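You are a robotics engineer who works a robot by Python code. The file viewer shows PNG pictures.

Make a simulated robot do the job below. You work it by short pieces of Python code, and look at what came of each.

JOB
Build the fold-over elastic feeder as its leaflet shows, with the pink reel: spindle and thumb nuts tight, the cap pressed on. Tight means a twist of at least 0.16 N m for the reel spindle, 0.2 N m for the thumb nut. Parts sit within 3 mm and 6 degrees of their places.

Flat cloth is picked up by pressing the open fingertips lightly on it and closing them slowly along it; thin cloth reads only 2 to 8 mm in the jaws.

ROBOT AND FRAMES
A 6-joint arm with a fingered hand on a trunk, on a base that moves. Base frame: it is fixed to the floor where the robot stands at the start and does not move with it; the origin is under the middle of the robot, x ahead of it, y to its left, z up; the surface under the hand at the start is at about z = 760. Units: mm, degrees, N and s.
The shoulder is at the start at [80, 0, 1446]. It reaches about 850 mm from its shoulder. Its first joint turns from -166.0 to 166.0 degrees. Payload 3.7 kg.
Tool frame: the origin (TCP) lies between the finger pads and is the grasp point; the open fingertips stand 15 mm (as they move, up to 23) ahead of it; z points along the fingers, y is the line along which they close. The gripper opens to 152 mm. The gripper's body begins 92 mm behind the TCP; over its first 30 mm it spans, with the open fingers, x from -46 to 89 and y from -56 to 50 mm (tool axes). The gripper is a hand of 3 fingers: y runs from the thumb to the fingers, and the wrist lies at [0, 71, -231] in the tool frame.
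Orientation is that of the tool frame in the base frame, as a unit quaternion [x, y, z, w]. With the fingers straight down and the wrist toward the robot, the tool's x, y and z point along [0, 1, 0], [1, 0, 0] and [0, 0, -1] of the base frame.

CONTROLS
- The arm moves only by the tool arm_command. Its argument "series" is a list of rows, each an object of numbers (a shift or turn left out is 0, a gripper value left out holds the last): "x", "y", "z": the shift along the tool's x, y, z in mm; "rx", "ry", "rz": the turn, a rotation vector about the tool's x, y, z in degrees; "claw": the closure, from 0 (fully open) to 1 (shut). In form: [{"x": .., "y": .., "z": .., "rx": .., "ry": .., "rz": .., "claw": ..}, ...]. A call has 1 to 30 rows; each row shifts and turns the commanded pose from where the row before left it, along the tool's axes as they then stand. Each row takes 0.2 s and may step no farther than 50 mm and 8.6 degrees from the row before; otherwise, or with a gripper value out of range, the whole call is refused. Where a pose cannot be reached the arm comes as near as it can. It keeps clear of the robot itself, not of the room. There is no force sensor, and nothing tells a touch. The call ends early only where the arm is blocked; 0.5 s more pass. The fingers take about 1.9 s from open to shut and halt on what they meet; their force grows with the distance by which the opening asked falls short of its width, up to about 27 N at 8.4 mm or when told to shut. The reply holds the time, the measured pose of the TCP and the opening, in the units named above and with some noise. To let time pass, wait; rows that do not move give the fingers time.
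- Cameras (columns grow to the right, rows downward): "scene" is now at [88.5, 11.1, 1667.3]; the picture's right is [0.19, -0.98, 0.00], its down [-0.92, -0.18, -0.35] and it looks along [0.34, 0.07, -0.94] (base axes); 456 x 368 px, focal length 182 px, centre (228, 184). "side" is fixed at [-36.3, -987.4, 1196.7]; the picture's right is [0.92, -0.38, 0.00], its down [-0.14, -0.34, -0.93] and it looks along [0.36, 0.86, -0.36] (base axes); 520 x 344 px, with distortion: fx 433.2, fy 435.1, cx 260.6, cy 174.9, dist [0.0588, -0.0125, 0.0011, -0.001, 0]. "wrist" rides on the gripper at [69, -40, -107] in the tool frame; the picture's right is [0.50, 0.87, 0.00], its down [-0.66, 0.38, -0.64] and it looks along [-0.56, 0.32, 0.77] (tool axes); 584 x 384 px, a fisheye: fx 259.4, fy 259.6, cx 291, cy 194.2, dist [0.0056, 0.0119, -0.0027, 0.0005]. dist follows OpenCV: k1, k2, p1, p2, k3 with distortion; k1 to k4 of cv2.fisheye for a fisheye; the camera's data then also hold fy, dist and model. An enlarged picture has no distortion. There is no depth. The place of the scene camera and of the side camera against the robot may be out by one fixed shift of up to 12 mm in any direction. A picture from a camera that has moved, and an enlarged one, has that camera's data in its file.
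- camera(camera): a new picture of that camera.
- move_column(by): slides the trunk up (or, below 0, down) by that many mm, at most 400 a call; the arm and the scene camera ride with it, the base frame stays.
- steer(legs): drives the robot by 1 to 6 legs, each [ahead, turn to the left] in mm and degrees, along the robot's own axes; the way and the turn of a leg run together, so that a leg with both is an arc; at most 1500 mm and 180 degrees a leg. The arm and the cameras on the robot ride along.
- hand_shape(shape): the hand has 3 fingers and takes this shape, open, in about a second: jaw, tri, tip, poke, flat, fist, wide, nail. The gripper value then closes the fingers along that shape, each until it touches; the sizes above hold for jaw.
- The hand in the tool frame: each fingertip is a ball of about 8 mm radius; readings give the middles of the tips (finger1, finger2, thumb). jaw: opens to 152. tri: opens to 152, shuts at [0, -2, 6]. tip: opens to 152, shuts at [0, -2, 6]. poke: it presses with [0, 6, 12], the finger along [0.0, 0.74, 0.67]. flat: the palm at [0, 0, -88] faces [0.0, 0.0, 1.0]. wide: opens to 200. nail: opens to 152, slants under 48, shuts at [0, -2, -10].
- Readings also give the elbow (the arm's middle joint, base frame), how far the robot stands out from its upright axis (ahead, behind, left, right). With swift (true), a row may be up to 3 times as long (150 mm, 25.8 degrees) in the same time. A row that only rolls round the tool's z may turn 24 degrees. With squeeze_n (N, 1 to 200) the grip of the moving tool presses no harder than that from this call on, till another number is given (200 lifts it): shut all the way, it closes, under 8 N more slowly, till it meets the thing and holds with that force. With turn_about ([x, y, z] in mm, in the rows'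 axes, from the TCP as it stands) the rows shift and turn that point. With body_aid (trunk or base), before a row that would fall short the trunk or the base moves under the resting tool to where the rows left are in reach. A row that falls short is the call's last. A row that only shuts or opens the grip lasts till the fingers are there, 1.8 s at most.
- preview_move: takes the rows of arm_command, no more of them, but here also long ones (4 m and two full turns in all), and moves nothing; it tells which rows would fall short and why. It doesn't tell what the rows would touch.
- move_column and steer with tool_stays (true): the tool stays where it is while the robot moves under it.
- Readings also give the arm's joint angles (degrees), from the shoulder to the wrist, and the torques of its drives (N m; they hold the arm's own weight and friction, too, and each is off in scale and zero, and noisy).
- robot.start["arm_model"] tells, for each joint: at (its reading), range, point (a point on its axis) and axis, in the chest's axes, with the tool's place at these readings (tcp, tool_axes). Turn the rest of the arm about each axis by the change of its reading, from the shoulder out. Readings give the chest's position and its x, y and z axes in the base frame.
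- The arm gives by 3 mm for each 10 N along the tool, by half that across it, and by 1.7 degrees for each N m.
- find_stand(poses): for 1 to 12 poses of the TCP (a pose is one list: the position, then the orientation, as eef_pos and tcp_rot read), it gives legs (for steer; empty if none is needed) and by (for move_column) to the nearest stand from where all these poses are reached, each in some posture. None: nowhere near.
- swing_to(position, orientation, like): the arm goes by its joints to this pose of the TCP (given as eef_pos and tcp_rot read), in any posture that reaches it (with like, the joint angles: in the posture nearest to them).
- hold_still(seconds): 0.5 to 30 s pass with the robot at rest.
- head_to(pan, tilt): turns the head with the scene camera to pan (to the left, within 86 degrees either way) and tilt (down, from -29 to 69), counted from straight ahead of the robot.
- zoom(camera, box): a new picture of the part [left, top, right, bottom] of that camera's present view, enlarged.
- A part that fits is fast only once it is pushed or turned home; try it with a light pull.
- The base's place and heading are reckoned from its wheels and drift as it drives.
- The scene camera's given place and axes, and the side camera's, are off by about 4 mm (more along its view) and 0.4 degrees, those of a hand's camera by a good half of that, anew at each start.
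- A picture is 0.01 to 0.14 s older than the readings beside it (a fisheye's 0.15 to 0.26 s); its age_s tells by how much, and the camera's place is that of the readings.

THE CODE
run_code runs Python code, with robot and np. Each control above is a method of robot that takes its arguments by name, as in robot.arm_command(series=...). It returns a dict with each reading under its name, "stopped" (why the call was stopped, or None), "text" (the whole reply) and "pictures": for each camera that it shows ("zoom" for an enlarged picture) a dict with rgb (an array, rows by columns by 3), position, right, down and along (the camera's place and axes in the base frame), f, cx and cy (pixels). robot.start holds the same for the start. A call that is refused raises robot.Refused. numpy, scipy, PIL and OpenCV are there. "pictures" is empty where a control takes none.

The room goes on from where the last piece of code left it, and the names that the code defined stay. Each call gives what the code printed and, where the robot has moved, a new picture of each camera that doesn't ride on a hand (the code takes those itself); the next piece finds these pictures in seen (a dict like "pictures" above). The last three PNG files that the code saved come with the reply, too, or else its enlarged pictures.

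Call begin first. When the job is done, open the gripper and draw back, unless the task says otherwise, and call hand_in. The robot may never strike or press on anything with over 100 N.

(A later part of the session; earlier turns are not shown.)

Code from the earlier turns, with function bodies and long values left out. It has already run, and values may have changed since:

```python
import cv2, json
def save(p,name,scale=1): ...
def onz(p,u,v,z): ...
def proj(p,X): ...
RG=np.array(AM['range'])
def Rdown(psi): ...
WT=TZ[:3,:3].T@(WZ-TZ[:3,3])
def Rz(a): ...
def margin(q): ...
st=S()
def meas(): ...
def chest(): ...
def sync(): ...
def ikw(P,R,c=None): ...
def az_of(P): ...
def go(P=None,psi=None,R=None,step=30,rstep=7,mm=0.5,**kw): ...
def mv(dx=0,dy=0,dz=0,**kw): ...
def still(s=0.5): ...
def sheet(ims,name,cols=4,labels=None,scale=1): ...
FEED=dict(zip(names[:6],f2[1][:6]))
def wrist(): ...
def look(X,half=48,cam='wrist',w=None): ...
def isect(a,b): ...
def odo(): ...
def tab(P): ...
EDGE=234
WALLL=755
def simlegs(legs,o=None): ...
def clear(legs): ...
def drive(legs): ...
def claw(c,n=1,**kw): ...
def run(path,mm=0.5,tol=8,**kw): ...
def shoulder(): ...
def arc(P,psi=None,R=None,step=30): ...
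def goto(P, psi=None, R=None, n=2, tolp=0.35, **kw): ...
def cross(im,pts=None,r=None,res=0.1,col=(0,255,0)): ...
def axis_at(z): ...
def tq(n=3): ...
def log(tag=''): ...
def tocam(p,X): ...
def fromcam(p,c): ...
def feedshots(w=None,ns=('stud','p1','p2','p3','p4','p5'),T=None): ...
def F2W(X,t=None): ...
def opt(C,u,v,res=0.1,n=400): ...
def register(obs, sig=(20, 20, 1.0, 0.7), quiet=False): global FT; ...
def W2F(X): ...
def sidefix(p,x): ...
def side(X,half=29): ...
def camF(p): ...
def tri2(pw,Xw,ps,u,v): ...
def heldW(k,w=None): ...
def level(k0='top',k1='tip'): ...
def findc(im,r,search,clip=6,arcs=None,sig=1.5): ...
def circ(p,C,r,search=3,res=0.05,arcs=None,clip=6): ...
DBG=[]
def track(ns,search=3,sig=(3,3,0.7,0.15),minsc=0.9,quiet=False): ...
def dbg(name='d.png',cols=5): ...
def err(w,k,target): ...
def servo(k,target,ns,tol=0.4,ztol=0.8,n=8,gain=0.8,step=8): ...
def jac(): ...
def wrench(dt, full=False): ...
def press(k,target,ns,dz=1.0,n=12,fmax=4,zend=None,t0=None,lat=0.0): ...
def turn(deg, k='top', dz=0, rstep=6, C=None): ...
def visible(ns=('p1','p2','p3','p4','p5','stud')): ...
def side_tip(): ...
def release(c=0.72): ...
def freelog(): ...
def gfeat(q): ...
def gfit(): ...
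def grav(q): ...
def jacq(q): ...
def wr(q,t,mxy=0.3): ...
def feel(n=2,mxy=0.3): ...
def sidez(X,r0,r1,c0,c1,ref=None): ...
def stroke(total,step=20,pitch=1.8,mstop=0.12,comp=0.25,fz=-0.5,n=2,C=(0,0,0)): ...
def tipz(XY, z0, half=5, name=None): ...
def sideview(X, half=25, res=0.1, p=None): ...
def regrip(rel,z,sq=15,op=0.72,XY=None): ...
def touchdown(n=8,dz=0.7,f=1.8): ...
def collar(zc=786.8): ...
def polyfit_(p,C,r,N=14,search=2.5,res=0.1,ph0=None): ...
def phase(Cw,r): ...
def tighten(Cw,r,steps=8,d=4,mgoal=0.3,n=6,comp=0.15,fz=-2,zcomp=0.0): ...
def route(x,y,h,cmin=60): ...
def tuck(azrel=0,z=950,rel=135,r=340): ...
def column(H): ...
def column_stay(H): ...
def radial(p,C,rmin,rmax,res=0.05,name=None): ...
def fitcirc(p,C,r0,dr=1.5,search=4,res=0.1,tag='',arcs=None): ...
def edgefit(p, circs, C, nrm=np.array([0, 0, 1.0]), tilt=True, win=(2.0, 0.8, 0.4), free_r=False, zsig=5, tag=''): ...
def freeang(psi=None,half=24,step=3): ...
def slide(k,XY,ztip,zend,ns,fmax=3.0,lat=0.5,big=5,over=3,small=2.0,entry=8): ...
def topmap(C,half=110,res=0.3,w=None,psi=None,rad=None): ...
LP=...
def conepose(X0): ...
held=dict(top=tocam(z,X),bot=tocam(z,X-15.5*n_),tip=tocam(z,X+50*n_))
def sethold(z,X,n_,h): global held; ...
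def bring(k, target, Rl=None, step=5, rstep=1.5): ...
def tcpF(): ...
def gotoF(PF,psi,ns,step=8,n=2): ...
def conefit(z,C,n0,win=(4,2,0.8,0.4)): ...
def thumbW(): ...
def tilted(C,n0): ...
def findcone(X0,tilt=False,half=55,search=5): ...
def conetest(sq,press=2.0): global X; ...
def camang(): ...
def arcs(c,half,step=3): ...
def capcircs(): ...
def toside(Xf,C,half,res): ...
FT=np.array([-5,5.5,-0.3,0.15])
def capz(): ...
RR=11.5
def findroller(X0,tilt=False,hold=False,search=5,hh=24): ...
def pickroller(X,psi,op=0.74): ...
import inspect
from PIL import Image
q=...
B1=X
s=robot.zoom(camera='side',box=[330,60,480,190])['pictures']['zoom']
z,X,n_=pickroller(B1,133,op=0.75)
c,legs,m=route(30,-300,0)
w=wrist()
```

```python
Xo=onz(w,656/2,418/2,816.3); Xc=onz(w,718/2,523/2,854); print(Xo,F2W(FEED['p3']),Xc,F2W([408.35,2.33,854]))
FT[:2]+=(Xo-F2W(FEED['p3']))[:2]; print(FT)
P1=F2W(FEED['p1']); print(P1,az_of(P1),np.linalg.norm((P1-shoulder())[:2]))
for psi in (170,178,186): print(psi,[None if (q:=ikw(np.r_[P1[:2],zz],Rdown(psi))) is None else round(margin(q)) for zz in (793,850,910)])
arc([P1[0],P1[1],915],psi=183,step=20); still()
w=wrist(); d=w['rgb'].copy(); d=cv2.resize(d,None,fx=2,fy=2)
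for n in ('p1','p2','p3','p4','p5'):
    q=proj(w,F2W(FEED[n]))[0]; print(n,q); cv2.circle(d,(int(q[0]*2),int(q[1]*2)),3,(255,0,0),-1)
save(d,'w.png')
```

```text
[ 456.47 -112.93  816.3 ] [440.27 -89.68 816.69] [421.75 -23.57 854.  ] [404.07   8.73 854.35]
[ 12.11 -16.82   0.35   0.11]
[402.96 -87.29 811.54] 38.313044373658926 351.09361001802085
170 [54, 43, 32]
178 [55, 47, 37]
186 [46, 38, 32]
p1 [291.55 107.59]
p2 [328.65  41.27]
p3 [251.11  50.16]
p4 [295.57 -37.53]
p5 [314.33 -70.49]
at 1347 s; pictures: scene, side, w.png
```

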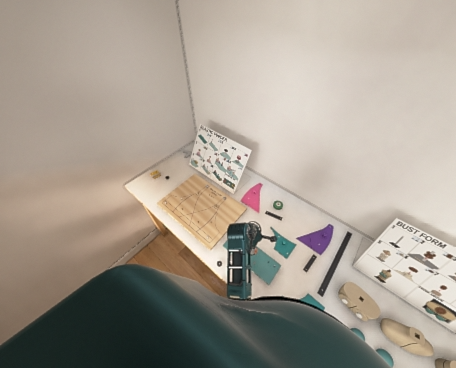

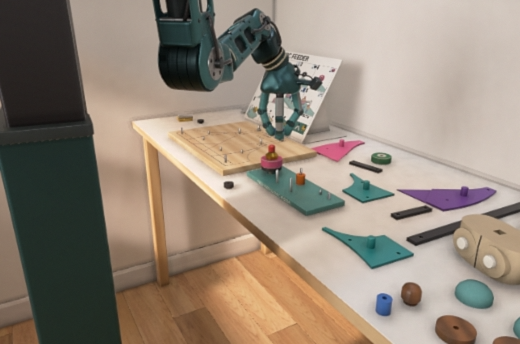

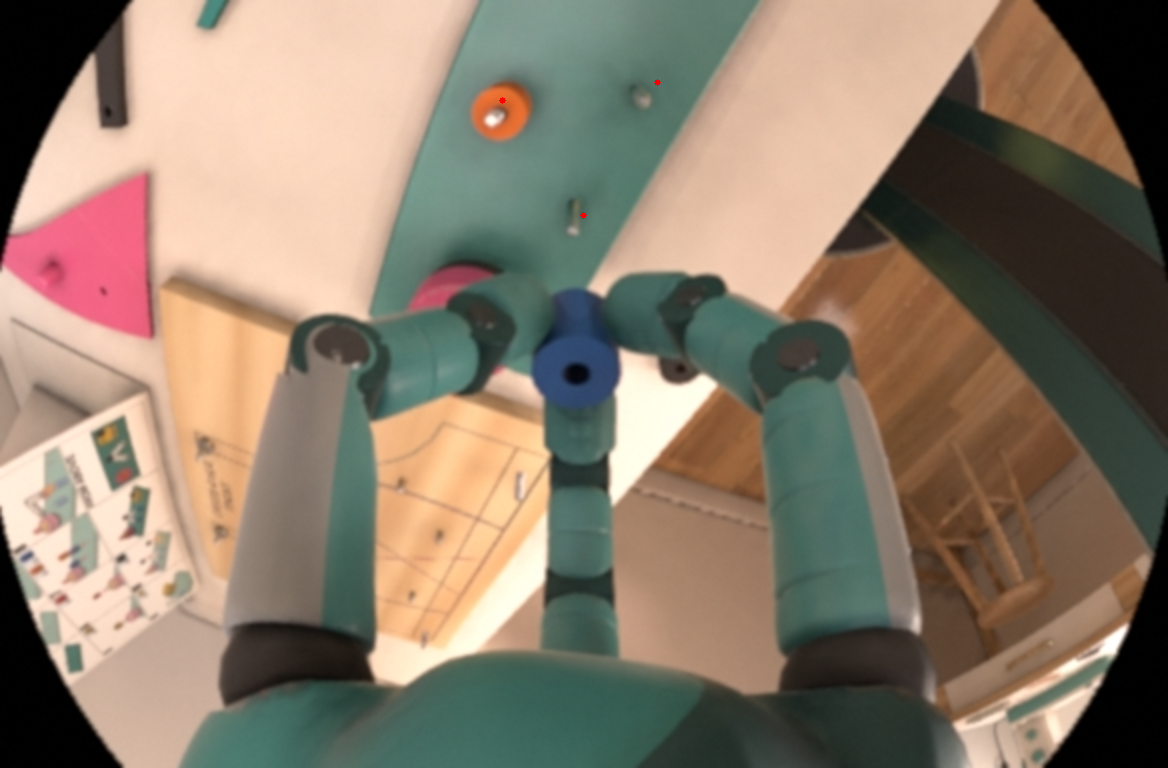

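```python
obs=[(n,w,onz(w,u/2,v/2,FEED[n][2])) for n,u,v in (('p1',573,231),('p2',643,99),('p3',494,119))]
register(obs,sig=(30,30,0.5,3))
DBG.clear(); w=track(['p1','p2','p3'],search=3,sig=(5,5,0.5,2))
goto(np.r_[F2W(FEED['p1'])[:2],870],psi=186,step=12)
w=track(['p1','p2','p3'],search=4,sig=(5,5,0.7,1))
z,X,n_=findroller(heldW('top'),True,True); print(X-meas()[0], st.last['opening'])
DBG[-1]=(cv2.resize(DBG[-1][0],(300,300)),'r'); dbg(cols=4)
```

```text
FT [11.61 -7.88 -1.46  0.44] res [0.47 0.57 0.65]
FT [11.82 -7.47 -0.57 -0.16] res [0.12 0.19 0.16]
FT [11.09 -7.52 -1.38 -0.1 ] res [0.09 0.07 0.1 ]
roller centre [402.77 -73.43 874.28] tilt deg [0.49 0.89] scale 1.0000 inliers 217 222
[0.67 2.07 3.68] 19.3
at 1350 s; pictures: scene, side, d.png
```

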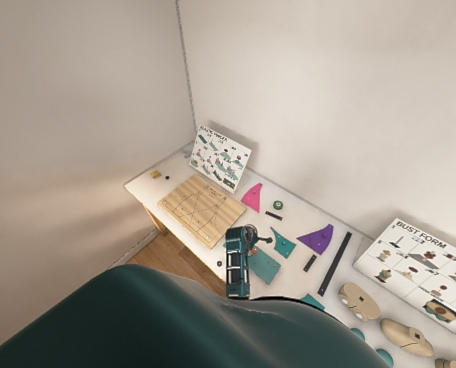

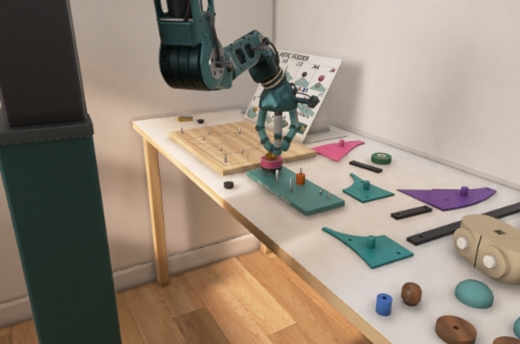

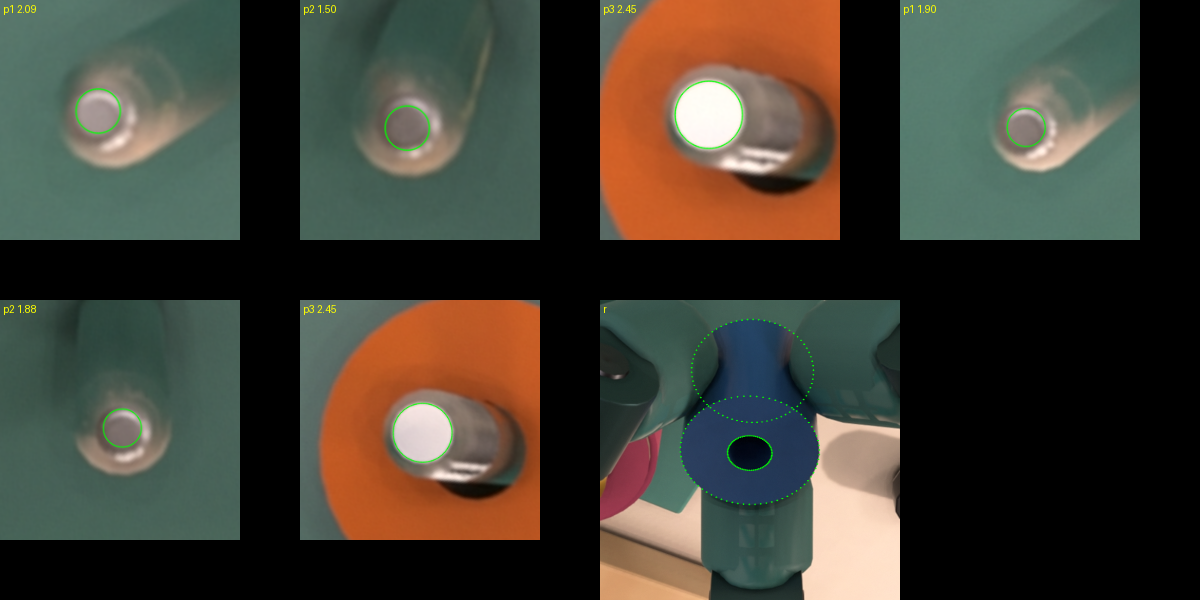

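```python
def putroller(pin,ns):
    pp=np.array(FEED[pin]); Rl,a=level(); print(a)
    bring('bot',F2W(pp+[0,0,10]),Rl if np.hypot(a[0],a[1])>0.8 else None)
    e=servo('bot',pp+[0,0,2.5],ns,tol=0.6,ztol=1.0,n=5)
    assert np.linalg.norm(e[:2])<1.2
    r=slide('bot',pp[:2],pp[2],774.8,ns,fmax=3.0,big=5); print(r); return r
sethold(z,X,n_,24); DBG.clear()
r=putroller('p1',('p2','p3'))
w=wrist(); save(w,'w.png',2); DBG.clear()
```

```text
[ 0.48  0.9  57.29]
0 e [-0.97  0.62 -6.52] FT [11.63 -7.98  0.9  -0.11]
1 e [ 0.11 -0.52  0.35] FT [11.68 -6.65  1.18 -0.18]
0 zb 811.5 e [ 0.16 -0.49] F [-0.45 -0.81  0.45] open 19.3
1 zb 809.5 e [ 0.23 -0.48] F [-0.55 -1.04  0.63] open 19.6
2 zb 807.2 e [ 0.28 -0.48] F [-0.7  -0.38  0.31] open 19.6
3 zb 805.2 e [ 0.3  -0.49] F [-0.17 -0.17 -0.26] open 18.8
4 zb 803.1 e [-0.43  0.07] F [ 0.48 -0.45 -0.12] open 18.8
5 zb 798.1 e [ 0.52 -0.52] F [-0.71 -0.02  0.33] open 19.4
6 zb 793.5 e [-0.16  0.73] F [-0.36 -2.6  -0.52] open 18.7
7 zb 787.7 e [ 0.85 -0.04] F [-0.45 -0.74  0.35] open 19.3
8 zb 783.6 e [-0.12  0.08] F [-0.04 -0.9   0.27] open 19.8
9 zb 779.0 e [0.5  0.46] F [-0.64 -0.99 -0.66] open 19.1
10 zb 777.9 e [0.4  0.11] F [-0.47 -1.01 -0.02] open 19.1
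11 zb 776.7 e [0.3  0.01] F [-0.24  0.06 -0.82] open 18.8
12 zb 775.7 e [-0.09  0.36] F [-0.33 -1.69  0.37] open 19.2
13 zb 774.6 e [-0.61 -0.44] F [ 0.5   0.47 -0.33] open 19.6
14 zb 773.8 e [-0.18 -0.19] F [-0.38 -0.45 -2.69] open 19.4
15 zb 773.7 e [-0.27 -0.3 ] F [ 0.   -0.47 -4.61] open 19.4
contact
(np.float64(773.6624480222207), array([ 0.  , -0.47, -4.61,  0.21,  0.01,  0.05]))
at 1384 s; pictures: scene, side, w.png
```

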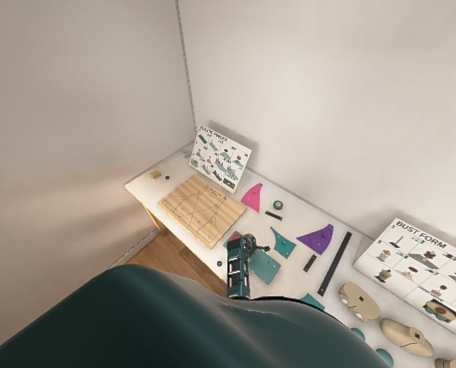

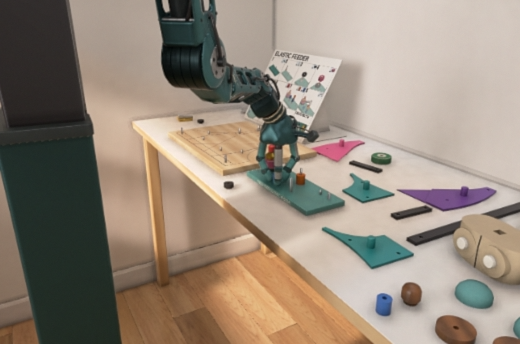

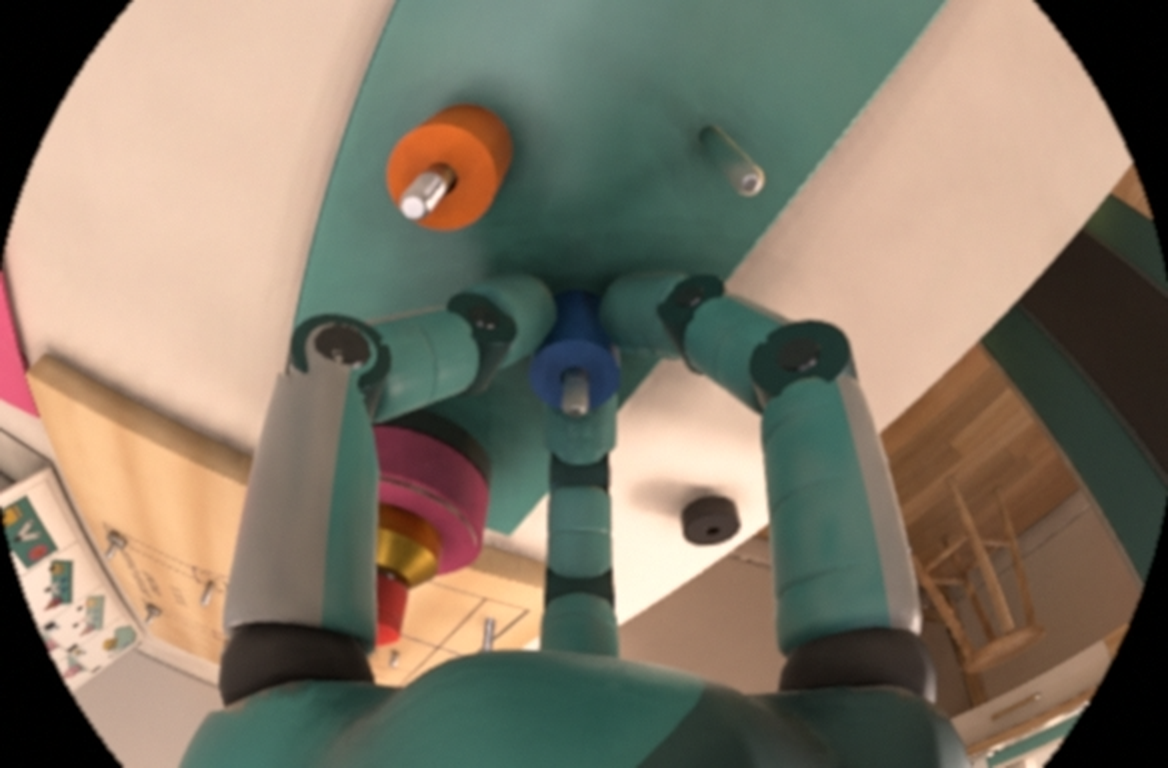

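```python
print(release(0.78)); mv(dz=40,step=8); mv(dz=70,step=15); still()
s=shoulder(); B2=F2W([343,-554,783.3]); a=az_of(B2); print(B2,a,np.linalg.norm((B2-s)[:2]))
arc([B2[0],B2[1]+20,900],psi=100,step=25); still()
w=wrist(); d=cv2.resize(w['rgb'],None,fx=2,fy=2); q=proj(w,B2)[0]; cv2.circle(d,(int(q[0]*2),int(q[1]*2)),3,(255,0,0),-1); save(d,'w.png')
```

```text
32.5
[ 352.34 -562.19  783.12] -48.69420037838462 343.23091231552434
at 1395 s; pictures: scene, side, w.png
```

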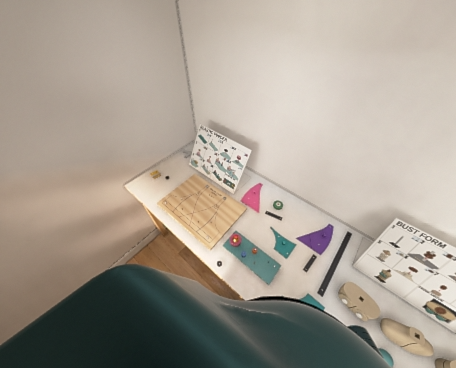

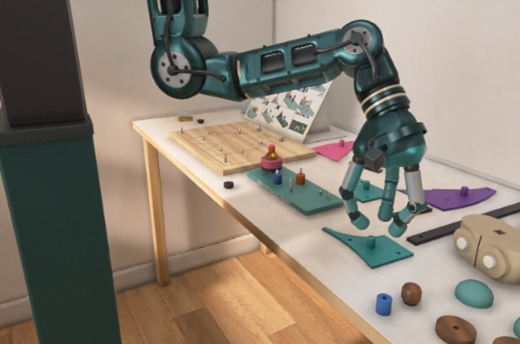

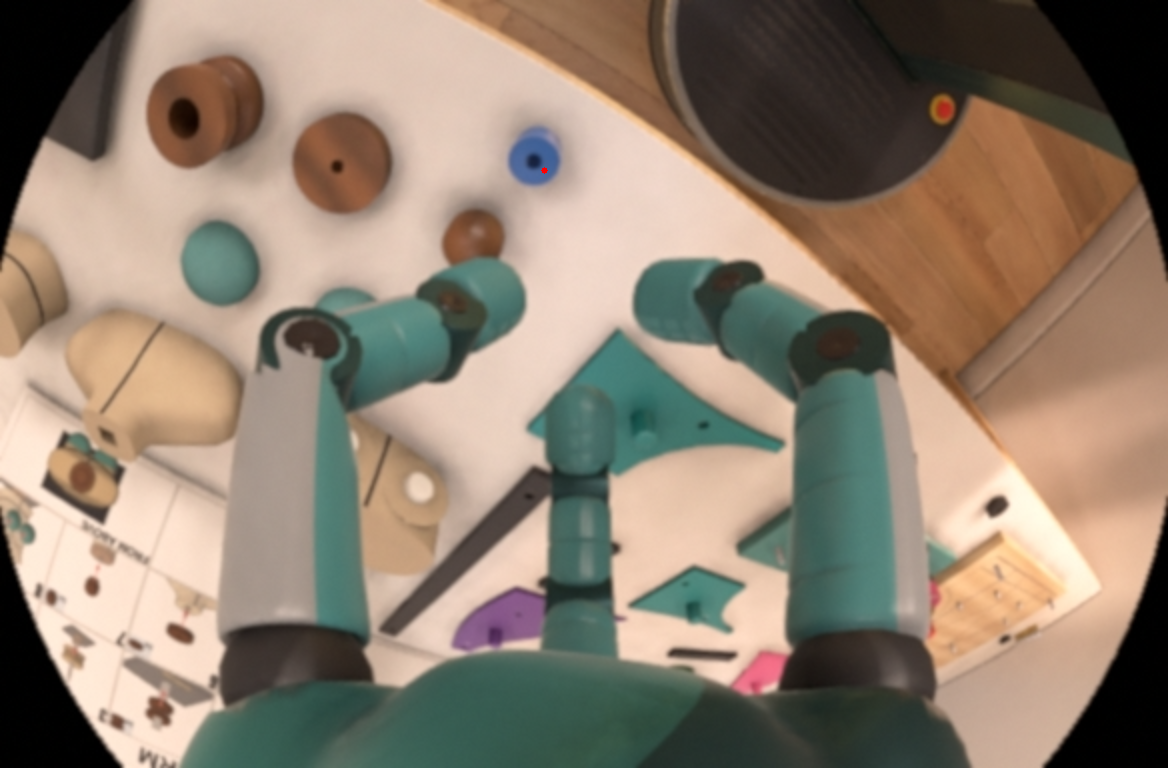

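```python
B2=onz(w,534/2,161/2,783.3); DBG.clear(); z,X,n_=findroller(B2,search=5); B2=X
E=onz(w,473/2,238/2,774); print('egg',E,np.degrees(np.arctan2(*(E-B2)[1::-1])),np.linalg.norm((E-B2)[:2]), np.linalg.norm(onz(w,443/2,238/2,774)-onz(w,503/2,238/2,774)))
for psi in (100,106,112): print(psi,[None if (q:=ikw(np.r_[B2[:2],zz],Rdown(psi))) is None else round(margin(q)) for zz in (777,810,880)])
```

```text
roller centre [ 352.33 -568.14  781.81] tilt deg [0. 0.] scale 1.0000 inliers 241 244
egg [ 403.81 -567.22  774.  ] 1.0294964776546967 51.48787789687323 30.320061747704415
100 [46, 41, 33]
106 [38, 33, 26]
112 [28, 24, 18]
at 1395 s; pictures: 2913_zoom.png
```

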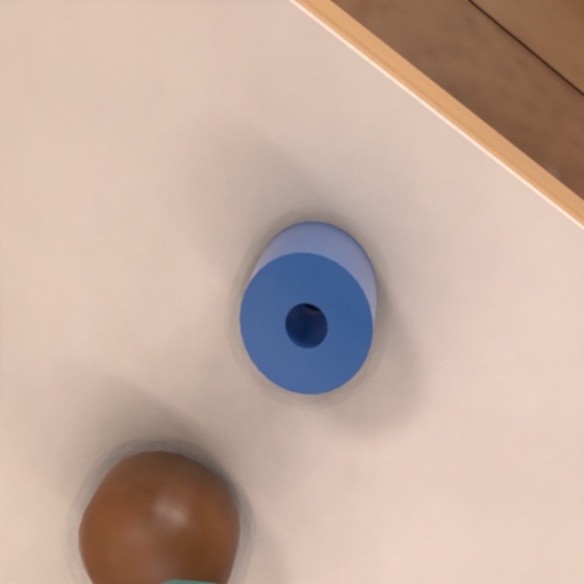

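```python
goto([B2[0],B2[1],845],psi=108,step=12)
DBG.clear(); z,X,n_=pickroller(B2,108,op=0.76); sethold(z,X,n_,24)
DBG[:]=DBG[-2:]; dbg(); save(wrist(),'w.png',1.5)
```

```text
roller centre [ 353.94 -568.16  781.79] tilt deg [0. 0.] scale 1.0000 inliers 243 244
roller centre [ 353.21 -568.63  783.11] tilt deg [0. 0.] scale 1.0000 inliers 242 244
e [-0.67 -0.95  0.  ] [ 0.06 -0.12  0.42]
roller centre [ 355.87 -565.79  817.69] tilt deg [-0.56 -0.26] scale 1.0000 inliers 218 222
rel [1.97 3.21 3.89] 16.9
at 1410 s; pictures: scene, side, d.png, w.png
```

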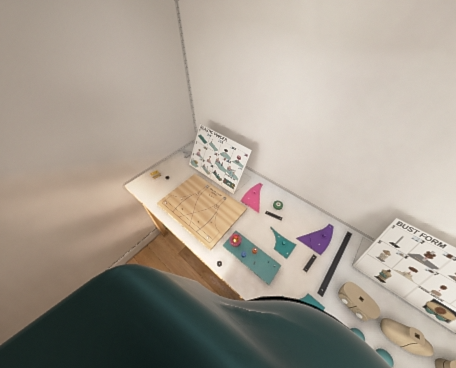

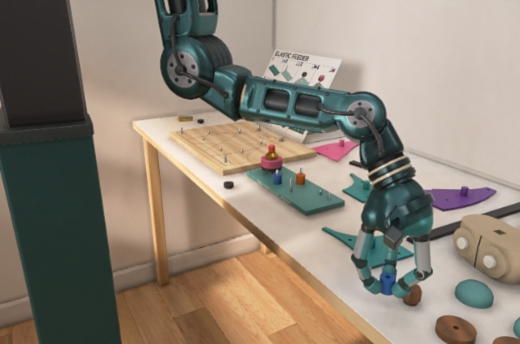

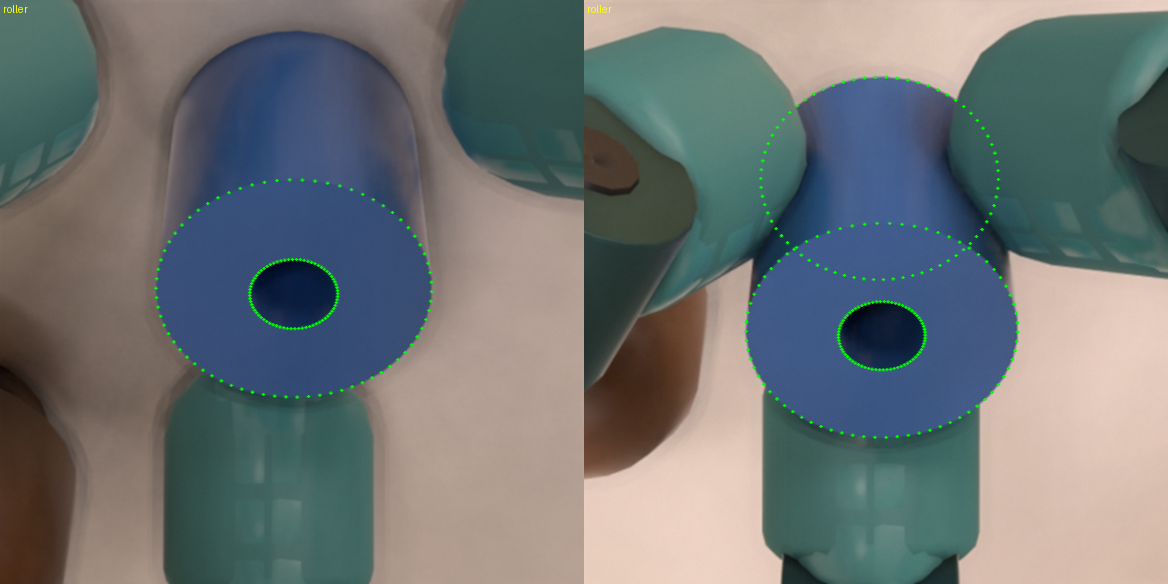

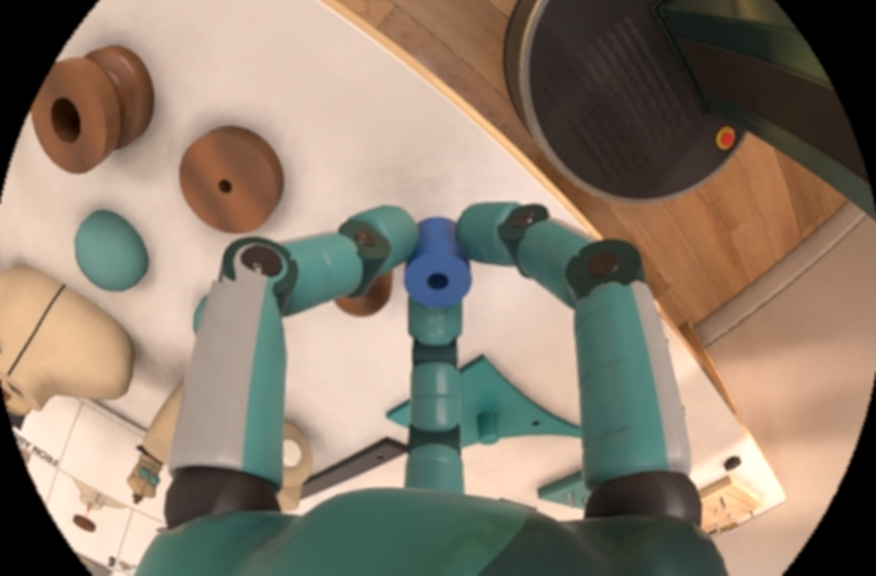

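```python
sync(); mv(dz=80,step=15)
P2=F2W(FEED['p2']); print(az_of(P2)); arc([P2[0],P2[1],895],psi=185,step=25); still()
DBG.clear(); vs=visible(('p1','p2','p3','p4','p5')); print(vs); w=track(vs,search=4,sig=(5,5,0.7,0.3))
goto(np.r_[F2W(FEED['p2'])[:2],865],psi=185,step=12)
vs=visible(('p1','p2','p3','p4','p5')); print(vs); w=track(vs,search=3,sig=(5,5,0.7,0.3))
z,X,n_=findroller(heldW('top'),True,True); print(X-meas()[0], st.last['opening'])
DBG[-1]=(cv2.resize(DBG[-1][0],(300,300)),'r'); dbg(cols=4); save(w,'w.png',1.5)
```

```text
29.806782131120684
['p2', 'p4']
FT [12.46 -7.28 -0.65 -0.26] res [0.02 0.02]
['p4']
FT [11.28 -8.29 -0.65 -0.27] res [0.]
roller centre [ 409.96 -140.02  872.3 ] tilt deg [-0.77 -0.22] scale 1.0000 inliers 218 221
[-1.64  0.18  7.5 ] 17.6
at 1419 s; pictures: scene, side, d.png, w.png
```

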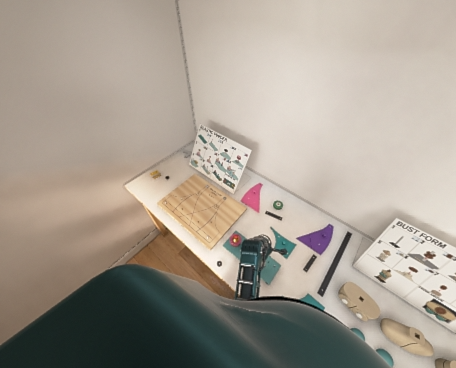

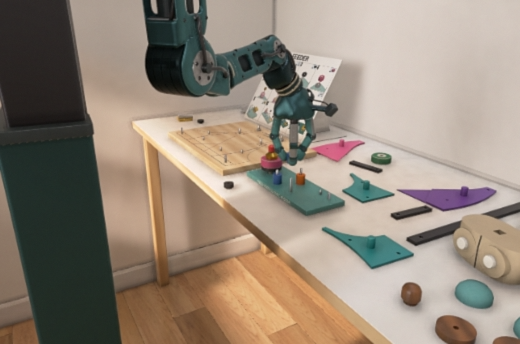

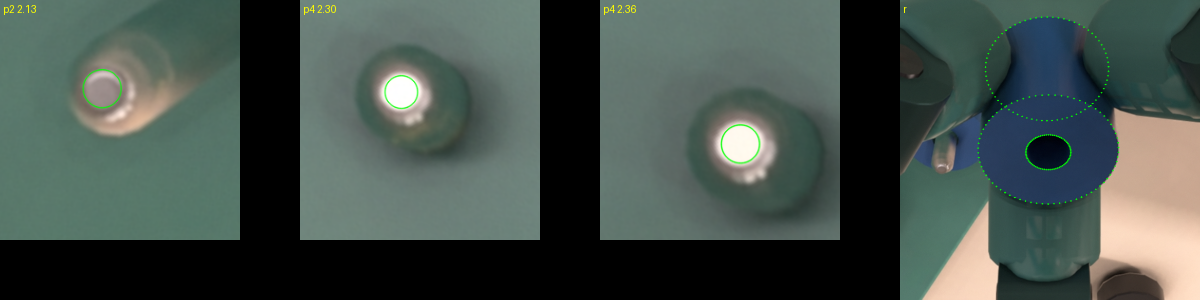

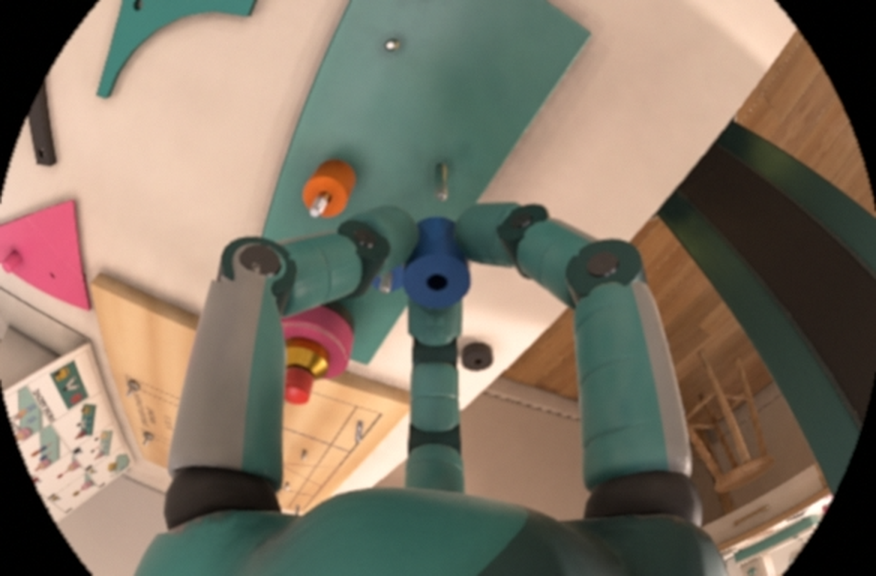

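```python
DBG.clear()
print(proj(z,heldW('top')),proj(z,X),heldW('top')-meas()[0])
z=look(heldW('top'),half=48)
X2,n2,_=edgefit(z,[(RR,0,freeang(half=22)),(3.68,0,None),(RR,-24,arcs(camang(),22,2))],heldW('top'),tilt=True,win=(0.6,0.4,0.3),tag='roller'); print(X2-meas()[0])
w=track(['p2','p3','p4'],search=3,sig=(5,5,0.7,0.3))
dbg(cols=4)
```

```text
[[291.39 292.43]] [[288.38 296.5 ]] [-1.75 -0.1   7.16]
roller centre [ 409.95 -140.    872.26] tilt deg [-0.74 -0.15] scale 1.0000 inliers 217 222
[-1.65  0.2   7.46]
FT [11.05 -8.43  0.38 -0.09] res [0.08 0.1  0.07]
at 1419 s; pictures: none, as the robot has not moved
```

```python
def dbg(name='d.png',cols=5):
    D=DBG[-20:]; ims=[d[0] if d[0].shape[0]<=400 or cols<=3 else cv2.resize(d[0],(380,380)) for d in D]
    sheet(ims,name,cols=cols,labels=[d[1] for d in D]); DBG.clear()
    im=Image.open(name)
    if max(im.size)>1900: k=1900/max(im.size); im.resize((int(im.width*k),int(im.height*k)),Image.LANCZOS).save(name)
for i in range(3):
    still(); P,R=meas(); w=wrist(); print(P,st.P,R.T@(w['position']-P),heldW('top',w)-P)
```

```text
[ 411.5 -140.2  864.8] [ 410.91 -140.94  865.  ] [  70.    -38.89 -108.64] [-1.65 -0.2   7.16]
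[ 411.5 -140.2  864.8] [ 410.91 -140.94  865.  ] [  70.    -38.89 -108.64] [-1.65 -0.2   7.16]
[ 411.5 -140.2  864.8] [ 410.91 -140.94  865.  ] [  70.    -38.89 -108.64] [-1.65 -0.2   7.16]
at 1421 s; pictures: scene, side
```

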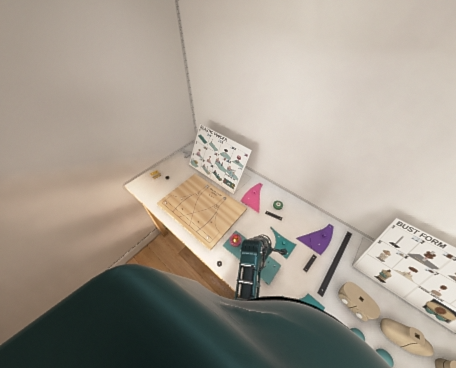

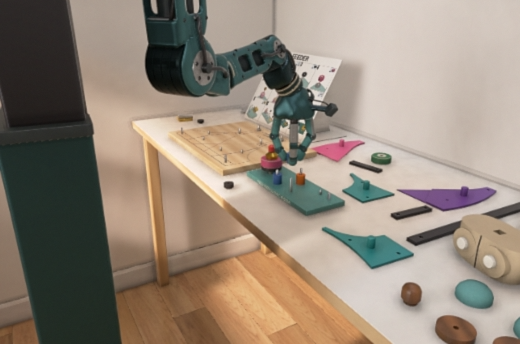

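```python
print(held, tocam(z,X))
w=wrist(); P,R=meas(); print(R.T@w['along'],R.T@w['right'],R.T@w['down'])
print(st.last['opening'], st.last.get('finger1'), st.last.get('thumb'), [k for k in st.last])
```

```text
{'top': array([  0.47,  -3.19, 129.73]), 'bot': array([  0.33, -18.46, 148.25]), 'tip': array([ 0.78, 28.63, 91.16])} [  0.22  -2.86 129.58]
[-0.56  0.32  0.77] [0.5  0.87 0.  ] [-0.66  0.39 -0.64]
17.5 None None ['stopped', 'text', 'time_s', 'eef_pos', 'tcp_rot', 'opening', 'shape', 'fingertips', 'joint angles', 'joint torques', 'elbow', 'trunk travel left (down, up)', 'robot x, y, heading', 'stands out', 'chest position', 'chest axes', 'head pan, tilt', 'pictures']
at 1421 s; pictures: none, as the robot has not moved
```

```python
sethold(z,X,n_,24); DBG.clear()
r=putroller('p2',('p4','p5'))
w=wrist(); save(w,'w.png',2); DBG.clear()
```

```text
[-0.77 -0.22 57.29]
0 e [ 0.34  0.08 -7.21] FT [11.22 -7.85  0.38 -0.09]
1 e [-0.6   0.32 -0.1 ] FT [10.74 -7.88  0.38 -0.09]
2 e [ 0.08 -0.57  0.9 ] FT [11.35 -8.72  0.38 -0.09]
0 zb 811.5 e [ 0.12 -0.54] F [-0.25 -0.11  0.03] open 17.2
1 zb 809.2 e [-0.54  0.17] F [ 0.   -0.39  0.01] open 18.0
2 zb 806.4 e [-0.45 -0.27] F [-0.09 -0.77  0.14] open 18.1
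3 zb 804.4 e [-0.3  -0.27] F [ 0.58  0.02 -0.69] open 17.8
4 zb 803.8 e [-0.29 -0.13] F [-0.32  0.08 -0.13] open 18.2
5 zb 801.8 e [-0.2  -0.18] F [0.09 0.18 0.08] open 18.1
6 zb 795.5 e [-0.04 -0.44] F [-0.18 -0.08 -0.04] open 18.1
7 zb 791.8 e [ 0.22 -0.05] F [-0.15  0.06  0.14] open 18.1
8 zb 786.9 e [ 0.19 -0.21] F [-0.09 -0.03 -0.41] open 18.2
9 zb 781.2 e [ 0.21 -0.49] F [ 0.08 -0.32 -0.24] open 17.7
10 zb 777.4 e [-0.38 -0.08] F [ 0.18 -0.03 -0.43] open 18.1
11 zb 775.9 e [0.03 0.18] F [-0.68 -1.17 -0.87] open 17.7
12 zb 775.0 e [0.08 0.13] F [-0.09  0.15 -0.72] open 18.4
13 zb 774.2 e [ 0.02 -0.06] F [ 0.18 -0.18 -0.66] open 18.5
14 zb 774.2 e [-0.   -0.06] F [ 0.49  0.16 -0.95] open 18.4
15 zb 773.4 e [0.17 0.03] F [-0.35  0.51 -4.66] open 18.9
contact
(np.float64(773.3557284188478), array([-0.35,  0.51, -4.66, -0.27, -0.14, -0.12]))
at 1455 s; pictures: scene, side, w.png
```

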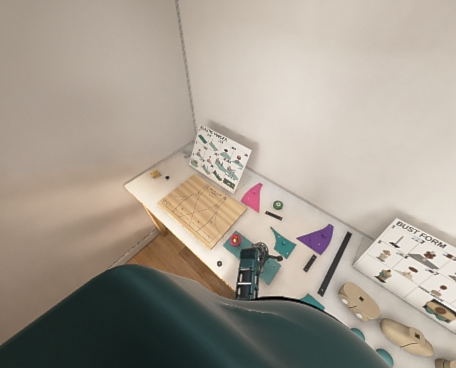

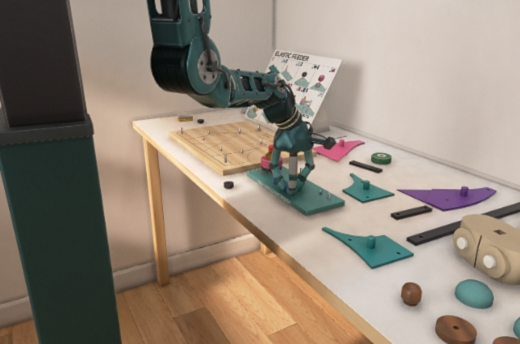

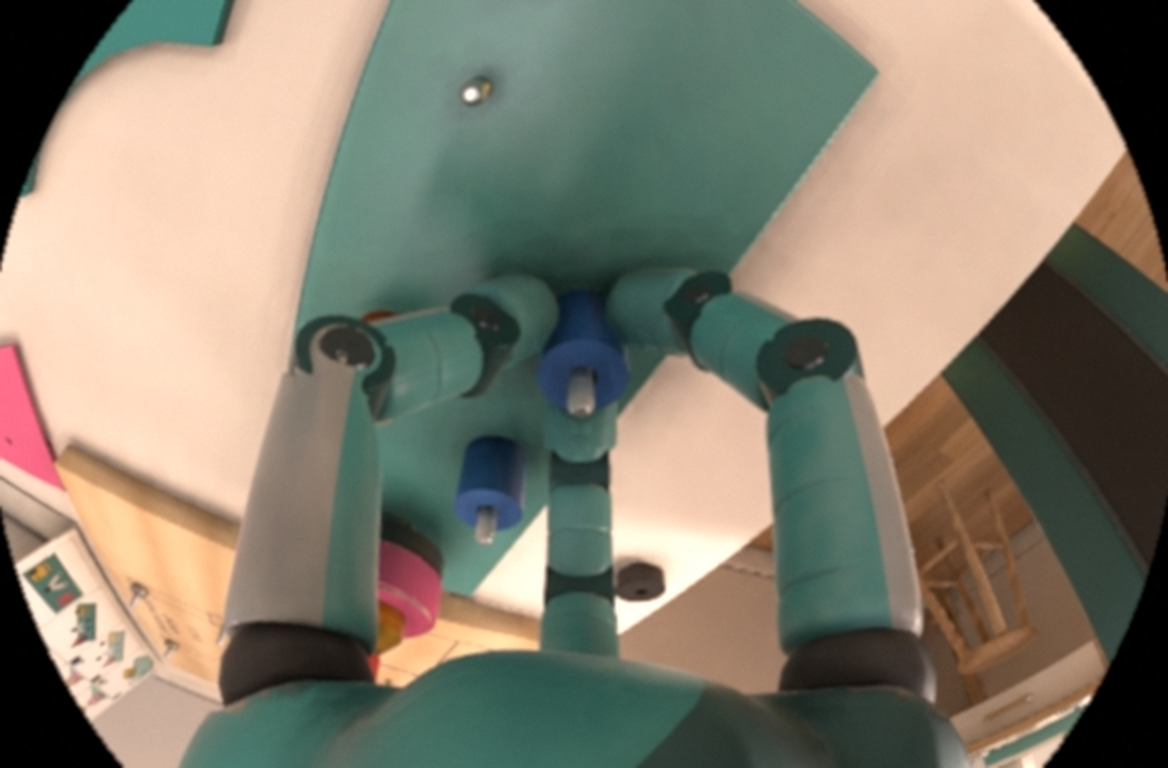

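```python
print(release(0.78)); mv(dz=40,step=8); mv(dz=70,step=15); still()
tuck(azrel=0,z=980,rel=135,r=340)
s=robot.zoom(camera='side',box=[245,135,345,215])['pictures']['zoom']; save(s,'a.png',2)
print(odo(),FT,LP)
print(route(130,380,25)); print(EDGE,WALLL)
```

```text
33.4
[  45.3 -300.7    1.3] [11.07 -8.51  0.38 -0.09] {'cone': array([465.8 , 731.19, 775.  ]), 'orange': array([431.69, 579.17, 784.  ]), 'nut1': array([379.45, 647.5 , 774.  ]), 'Va': array([651.88, 756.07, 769.  ]), 'V1': array([619.12, 805.16, 769.  ]), 'V2': array([593.26, 747.39, 769.  ]), 'leaf': array([556.84, 663.95, 760.  ]), 'edgeL': array([487.32, 840.94, 759.  ]), 'edgeL2': array([140.53, 786.65, 759.  ]), 'fold': array([351.53, 748.06, 768.  ])}
(np.float64(1423.4581091926366), [[0, np.float64(-84.3553276990142)], [np.float64(-611.2261429985515), 0], [0, np.float64(108.05532769901419)], [175, 0]], {'col': 80, 'leg': 35, 'wall': 84, 'handwall': 238, 'handfwd': 581})
234 755
at 1464 s; pictures: scene, side, a.png
```

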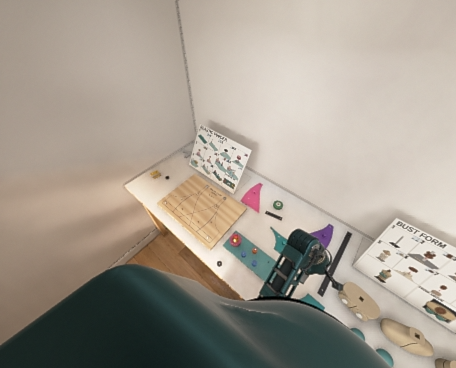

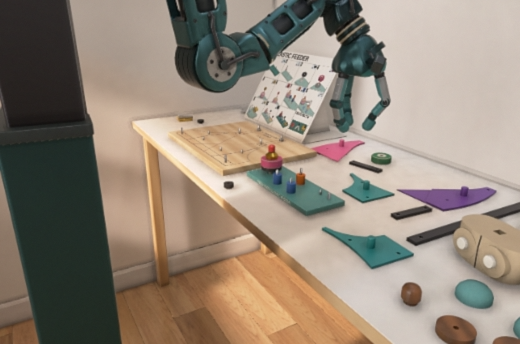

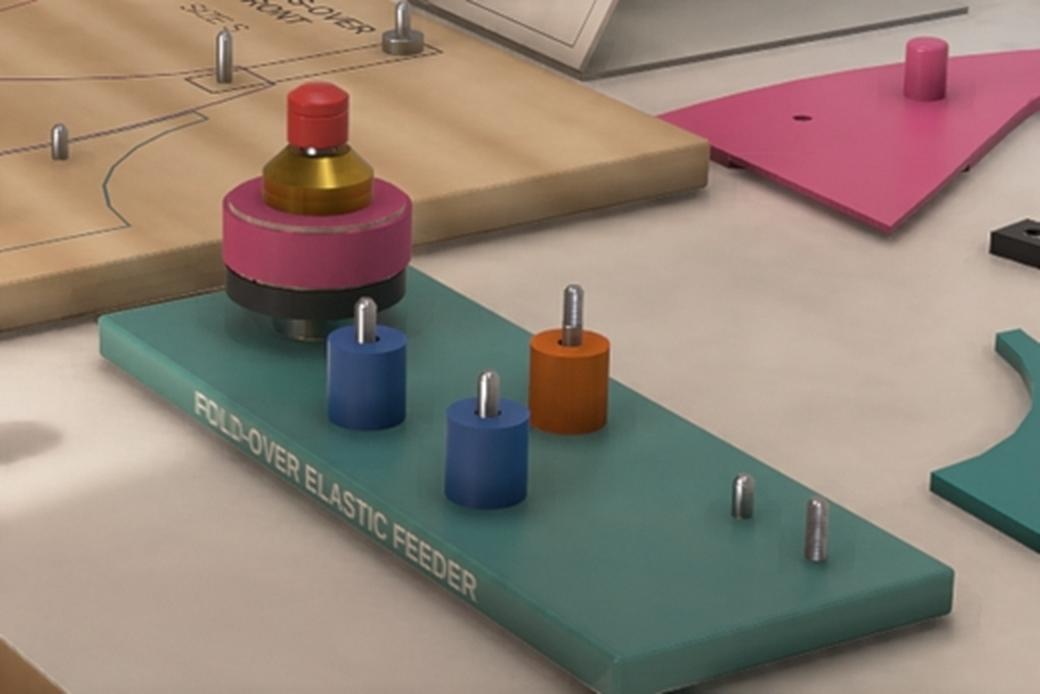

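```python
def chest_at(x,y,h,H):
    cp,cR=chest(); o=odo(); Q=Rz(h-o[2]); return (np.array([x,y,0])+Q@(cp-[o[0],o[1],0])+[0,0,H-cp[2]],Q@cR)
def mg(P,psi,c=None):
    q=ikw(P,Rdown(psi),c); return None if q is None else round(margin(q))
for stand in [(200,285,7),(200,250,7),(190,330,7)]:
  for H in (1150,1200,1250,1300,1350):
    c=chest_at(*stand,H)
    print(stand,H,'V',[mg([647,754,zz],216.5,c) for zz in (776,850,950)],[mg([647,754,zz],206.5,c) for zz in (776,850,950)],'place',[mg([435,-97,zz],247,c) for zz in (815,880)])
print(RG)
```

```text
(200, 285, 7) 1150 V [9, 6, 4] [19, 16, 12] place [-36, -40]
(200, 285, 7) 1200 V [10, 8, 5] [22, 18, 14] place [-30, -37]
(200, 285, 7) 1250 V [13, 9, 6] [27, 21, 16] place [-24, -32]
(200, 285, 7) 1300 V [19, 12, 8] [22, 24, 18] place [-16, -26]
(200, 285, 7) 1350 V [None, 15, 9] [None, 30, 21] place [-6, -18]
(200, 250, 7) 1150 V [12, 9, 7] [24, 20, 16] place [-37, -40]
(200, 250, 7) 1200 V [15, 11, 8] [28, 22, 18] place [-33, -38]
(200, 250, 7) 1250 V [20, 13, 9] [None, 26, 20] place [-26, -34]
(200, 250, 7) 1300 V [None, 17, 11] [None, 30, 22] place [-19, -28]
(200, 250, 7) 1350 V [None, None, 13] [None, None, 26] place [-10, -21]
(190, 330, 7) 1150 V [4, 2, 0] [14, 11, 8] place [-31, -36]
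(190, 330, 7) 1200 V [5, 3, 1] [16, 13, 9] place [-25, -32]
(190, 330, 7) 1250 V [7, 5, 2] [20, 15, 11] place [-17, -27]
(190, 330, 7) 1300 V [10, 6, 3] [24, 18, 13] place [-8, -20]
(190, 330, 7) 1350 V [16, 8, 5] [20, 22, 15] place [5, -11]
[[-164.  164.]
 [ -66.  124.]
 [   0.    0.]
 [   2.  147.]
 [-164.  164.]
 [-115.   55.]
 [-172.  172.]]
at 1464 s; pictures: none, as the robot has not moved
```

```python
print(st.last['trunk travel left (down, up)'])
for stand in [(200,285,7),(200,265,7),(100,265,7),(100,200,0),(50,100,0)]:
    print(stand)
    for H in (1380,1400,1420,1446,1470):
        c=chest_at(*stand,H); print('  ',H,[mg([435,-97,zz],247,c) for zz in (812,840,880)], [mg([435,-97,zz],127,c) for zz in (812,840,880)])
c=chest_at(200,270,7,1446); s=c[0]+c[1]@[80,0,0]
for d in (300,345,380):
  for zz in (830,880,930): print(d,zz,[mg([s[0]+d,s[1],zz],psi,c) for psi in (160,120,90,60,30,0,-30,-60)])
```

```text
[-807.0, 33.0]
(200, 285, 7)
   1380 [2, -5, -13] [13, 12, 10]
   1400 [7, 0, -9] [15, 13, 11]
   1420 [15, 5, -5] [16, 14, 12]
   1446 [None, 14, 1] [18, 16, 13]
   1470 [None, None, 8] [21, 18, 15]
(200, 265, 7)
   1380 [-1, -7, -15] [12, 10, 9]
   1400 [3, -3, -11] [13, 11, 9]
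   1420 [9, 1, -7] [14, 13, 10]
   1446 [20, 8, -2] [16, 14, 12]
   1470 [None, 18, 4] [19, 16, 13]
(100, 265, 7)
   1380 [12, 4, -4] [-5, -5, -5]
   1400 [20, 9, 0] [-5, -5, -5]
   1420 [None, 16, 4] [-4, -5, -5]
   1446 [None, None, 11] [-4, -4, -5]
   1470 [None, None, 20] [-3, -4, -5]
(100, 200, 0)
   1380 [3, -2, -8] [-2, -3, -3]
   1400 [8, 2, -5] [-2, -2, -3]
   1420 [12, 6, -2] [-1, -2, -3]
   1446 [19, 11, 3] [-1, -1, -2]
   1470 [27, 18, 8] [0, -1, -2]
(50, 100, 0)
   1380 [9, 4, -2] [21, 19, 16]
   1400 [12, 7, 1] [23, 20, 18]
   1420 [16, 11, 4] [24, 22, 19]
   1446 [21, 16, 8] [27, 24, 21]
   1470 [27, 20, 13] [30, 27, 23]
300 830 [25, 37, 18, 4, -6, -9, -6, 4]
300 880 [21, 29, 10, -6, -17, -21, -17, -6]
300 930 [17, 20, 2, -14, -26, -31, -26, -14]
345 830 [24, 39, 21, 7, -1, -4, -1, 7]
345 880 [20, 30, 12, -3, -13, -16, -13, -3]
345 930 [16, 22, 4, -11, -23, -27, -23, -11]
380 830 [24, 41, 24, 11, 5, 4, 5, 11]
380 880 [20, 32, 15, 1, -8, -12, -8, 1]
380 930 [16, 24, 7, -8, -19, -23, -19, -8]
at 1464 s; pictures: none, as the robot has not moved
```

```python
def odoF():
    o=odo(); return np.r_[W2F([o[0],o[1],760])[:2],o[2]-FT[3]]
def clear(legs):
    o=odo(); R0=Rz(o[2]); P,R=meas()
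    hp=np.array([P,P+R@WT,P+R@[69,-40,-107]]); hp=(hp-[o[0],o[1],0])@R0
    col=np.array([[-60,-115,0],[-60,115,0],[-268,-115,0],[-268,115,0]])
    m=dict(col=1e9,leg=1e9,wall=1e9,handwall=1e9,handfwd=-1e9)
    for x,y,h in simlegs(legs,odoF()):
        c=np.array([x,y,0]); Rh=Rz(h)
        m['col']=min(m['col'],EDGE-tab(col@Rh.T+c)[:,0].max())
        m['leg']=min(m['leg'],np.hypot(x-193,y-740)-330)
        m['wall']=min(m['wall'],WALLL-tab(c)[1]-310)
        t=tab(hp@Rh.T+c); m['handwall']=min(m['handwall'],WALLL-t[:,1].max()); m['handfwd']=max(m['handfwd'],t[:,0].max())
    return {k:round(float(v)) for k,v in m.items()},np.array([x,y,h])
exec(inspect.getsource(route).replace('o=odo()','o=odoF()'))
tuck(azrel=-20,z=980,rel=135,r=320)
c,legs,m=route(110,269,7,cmin=70); print(legs,m)
```

```text
[[0, np.float64(-86.31141283288258)], [np.float64(-548.7577380619138), 0], [0, np.float64(91.91794620911372)], [125, 0]] {'col': 93, 'leg': 148, 'wall': 191, 'handwall': 552, 'handfwd': 524}
at 1466 s; pictures: scene, side
```

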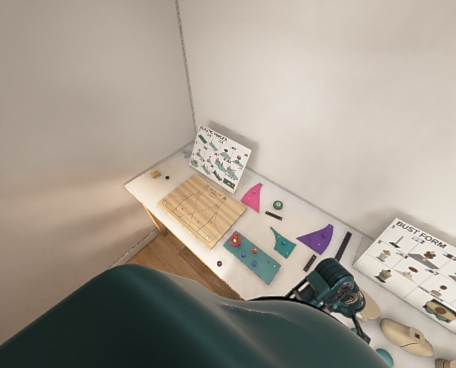

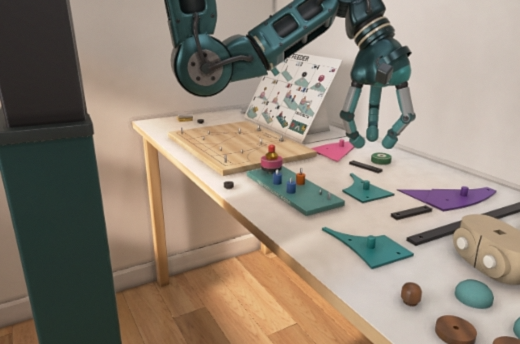

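```python
drive(legs)
P3=F2W(FEED['p3']); arc([P3[0]-20,P3[1]+20,905],psi=66,step=25); still()
w=wrist(); d=cv2.resize(w['rgb'],None,fx=2,fy=2)
for n in ('p1','p2','p3','p4','p5'):
    q=proj(w,F2W(FEED[n]))[0]; print(n,q); cv2.circle(d,(int(q[0]*2),int(q[1]*2)),3,(255,0,0),-1)
save(d,'w.png')
```

```text
{'col': 93, 'leg': 148, 'wall': 191, 'handwall': 552, 'handfwd': 524} [110. 269.   7.]
odo [154.7 246.3   4.7]
t 1477.8 P [545.1 169.8 980.1] yaw 119.4 err [0. 0. 0.] [0. 0. 0.] open 33.8 q [9.4, -0.4, 0.0, 121.7, -32.2, -94.8, -134.8] chest [158.4, 250.1, 1445.6]
p1 [303.13  74.51]
p2 [221.35  78.04]
p3 [264.64 134.9 ]
p4 [188.18 126.93]
p5 [158.42 131.78]
at 1483 s; pictures: scene, side, w.png
```

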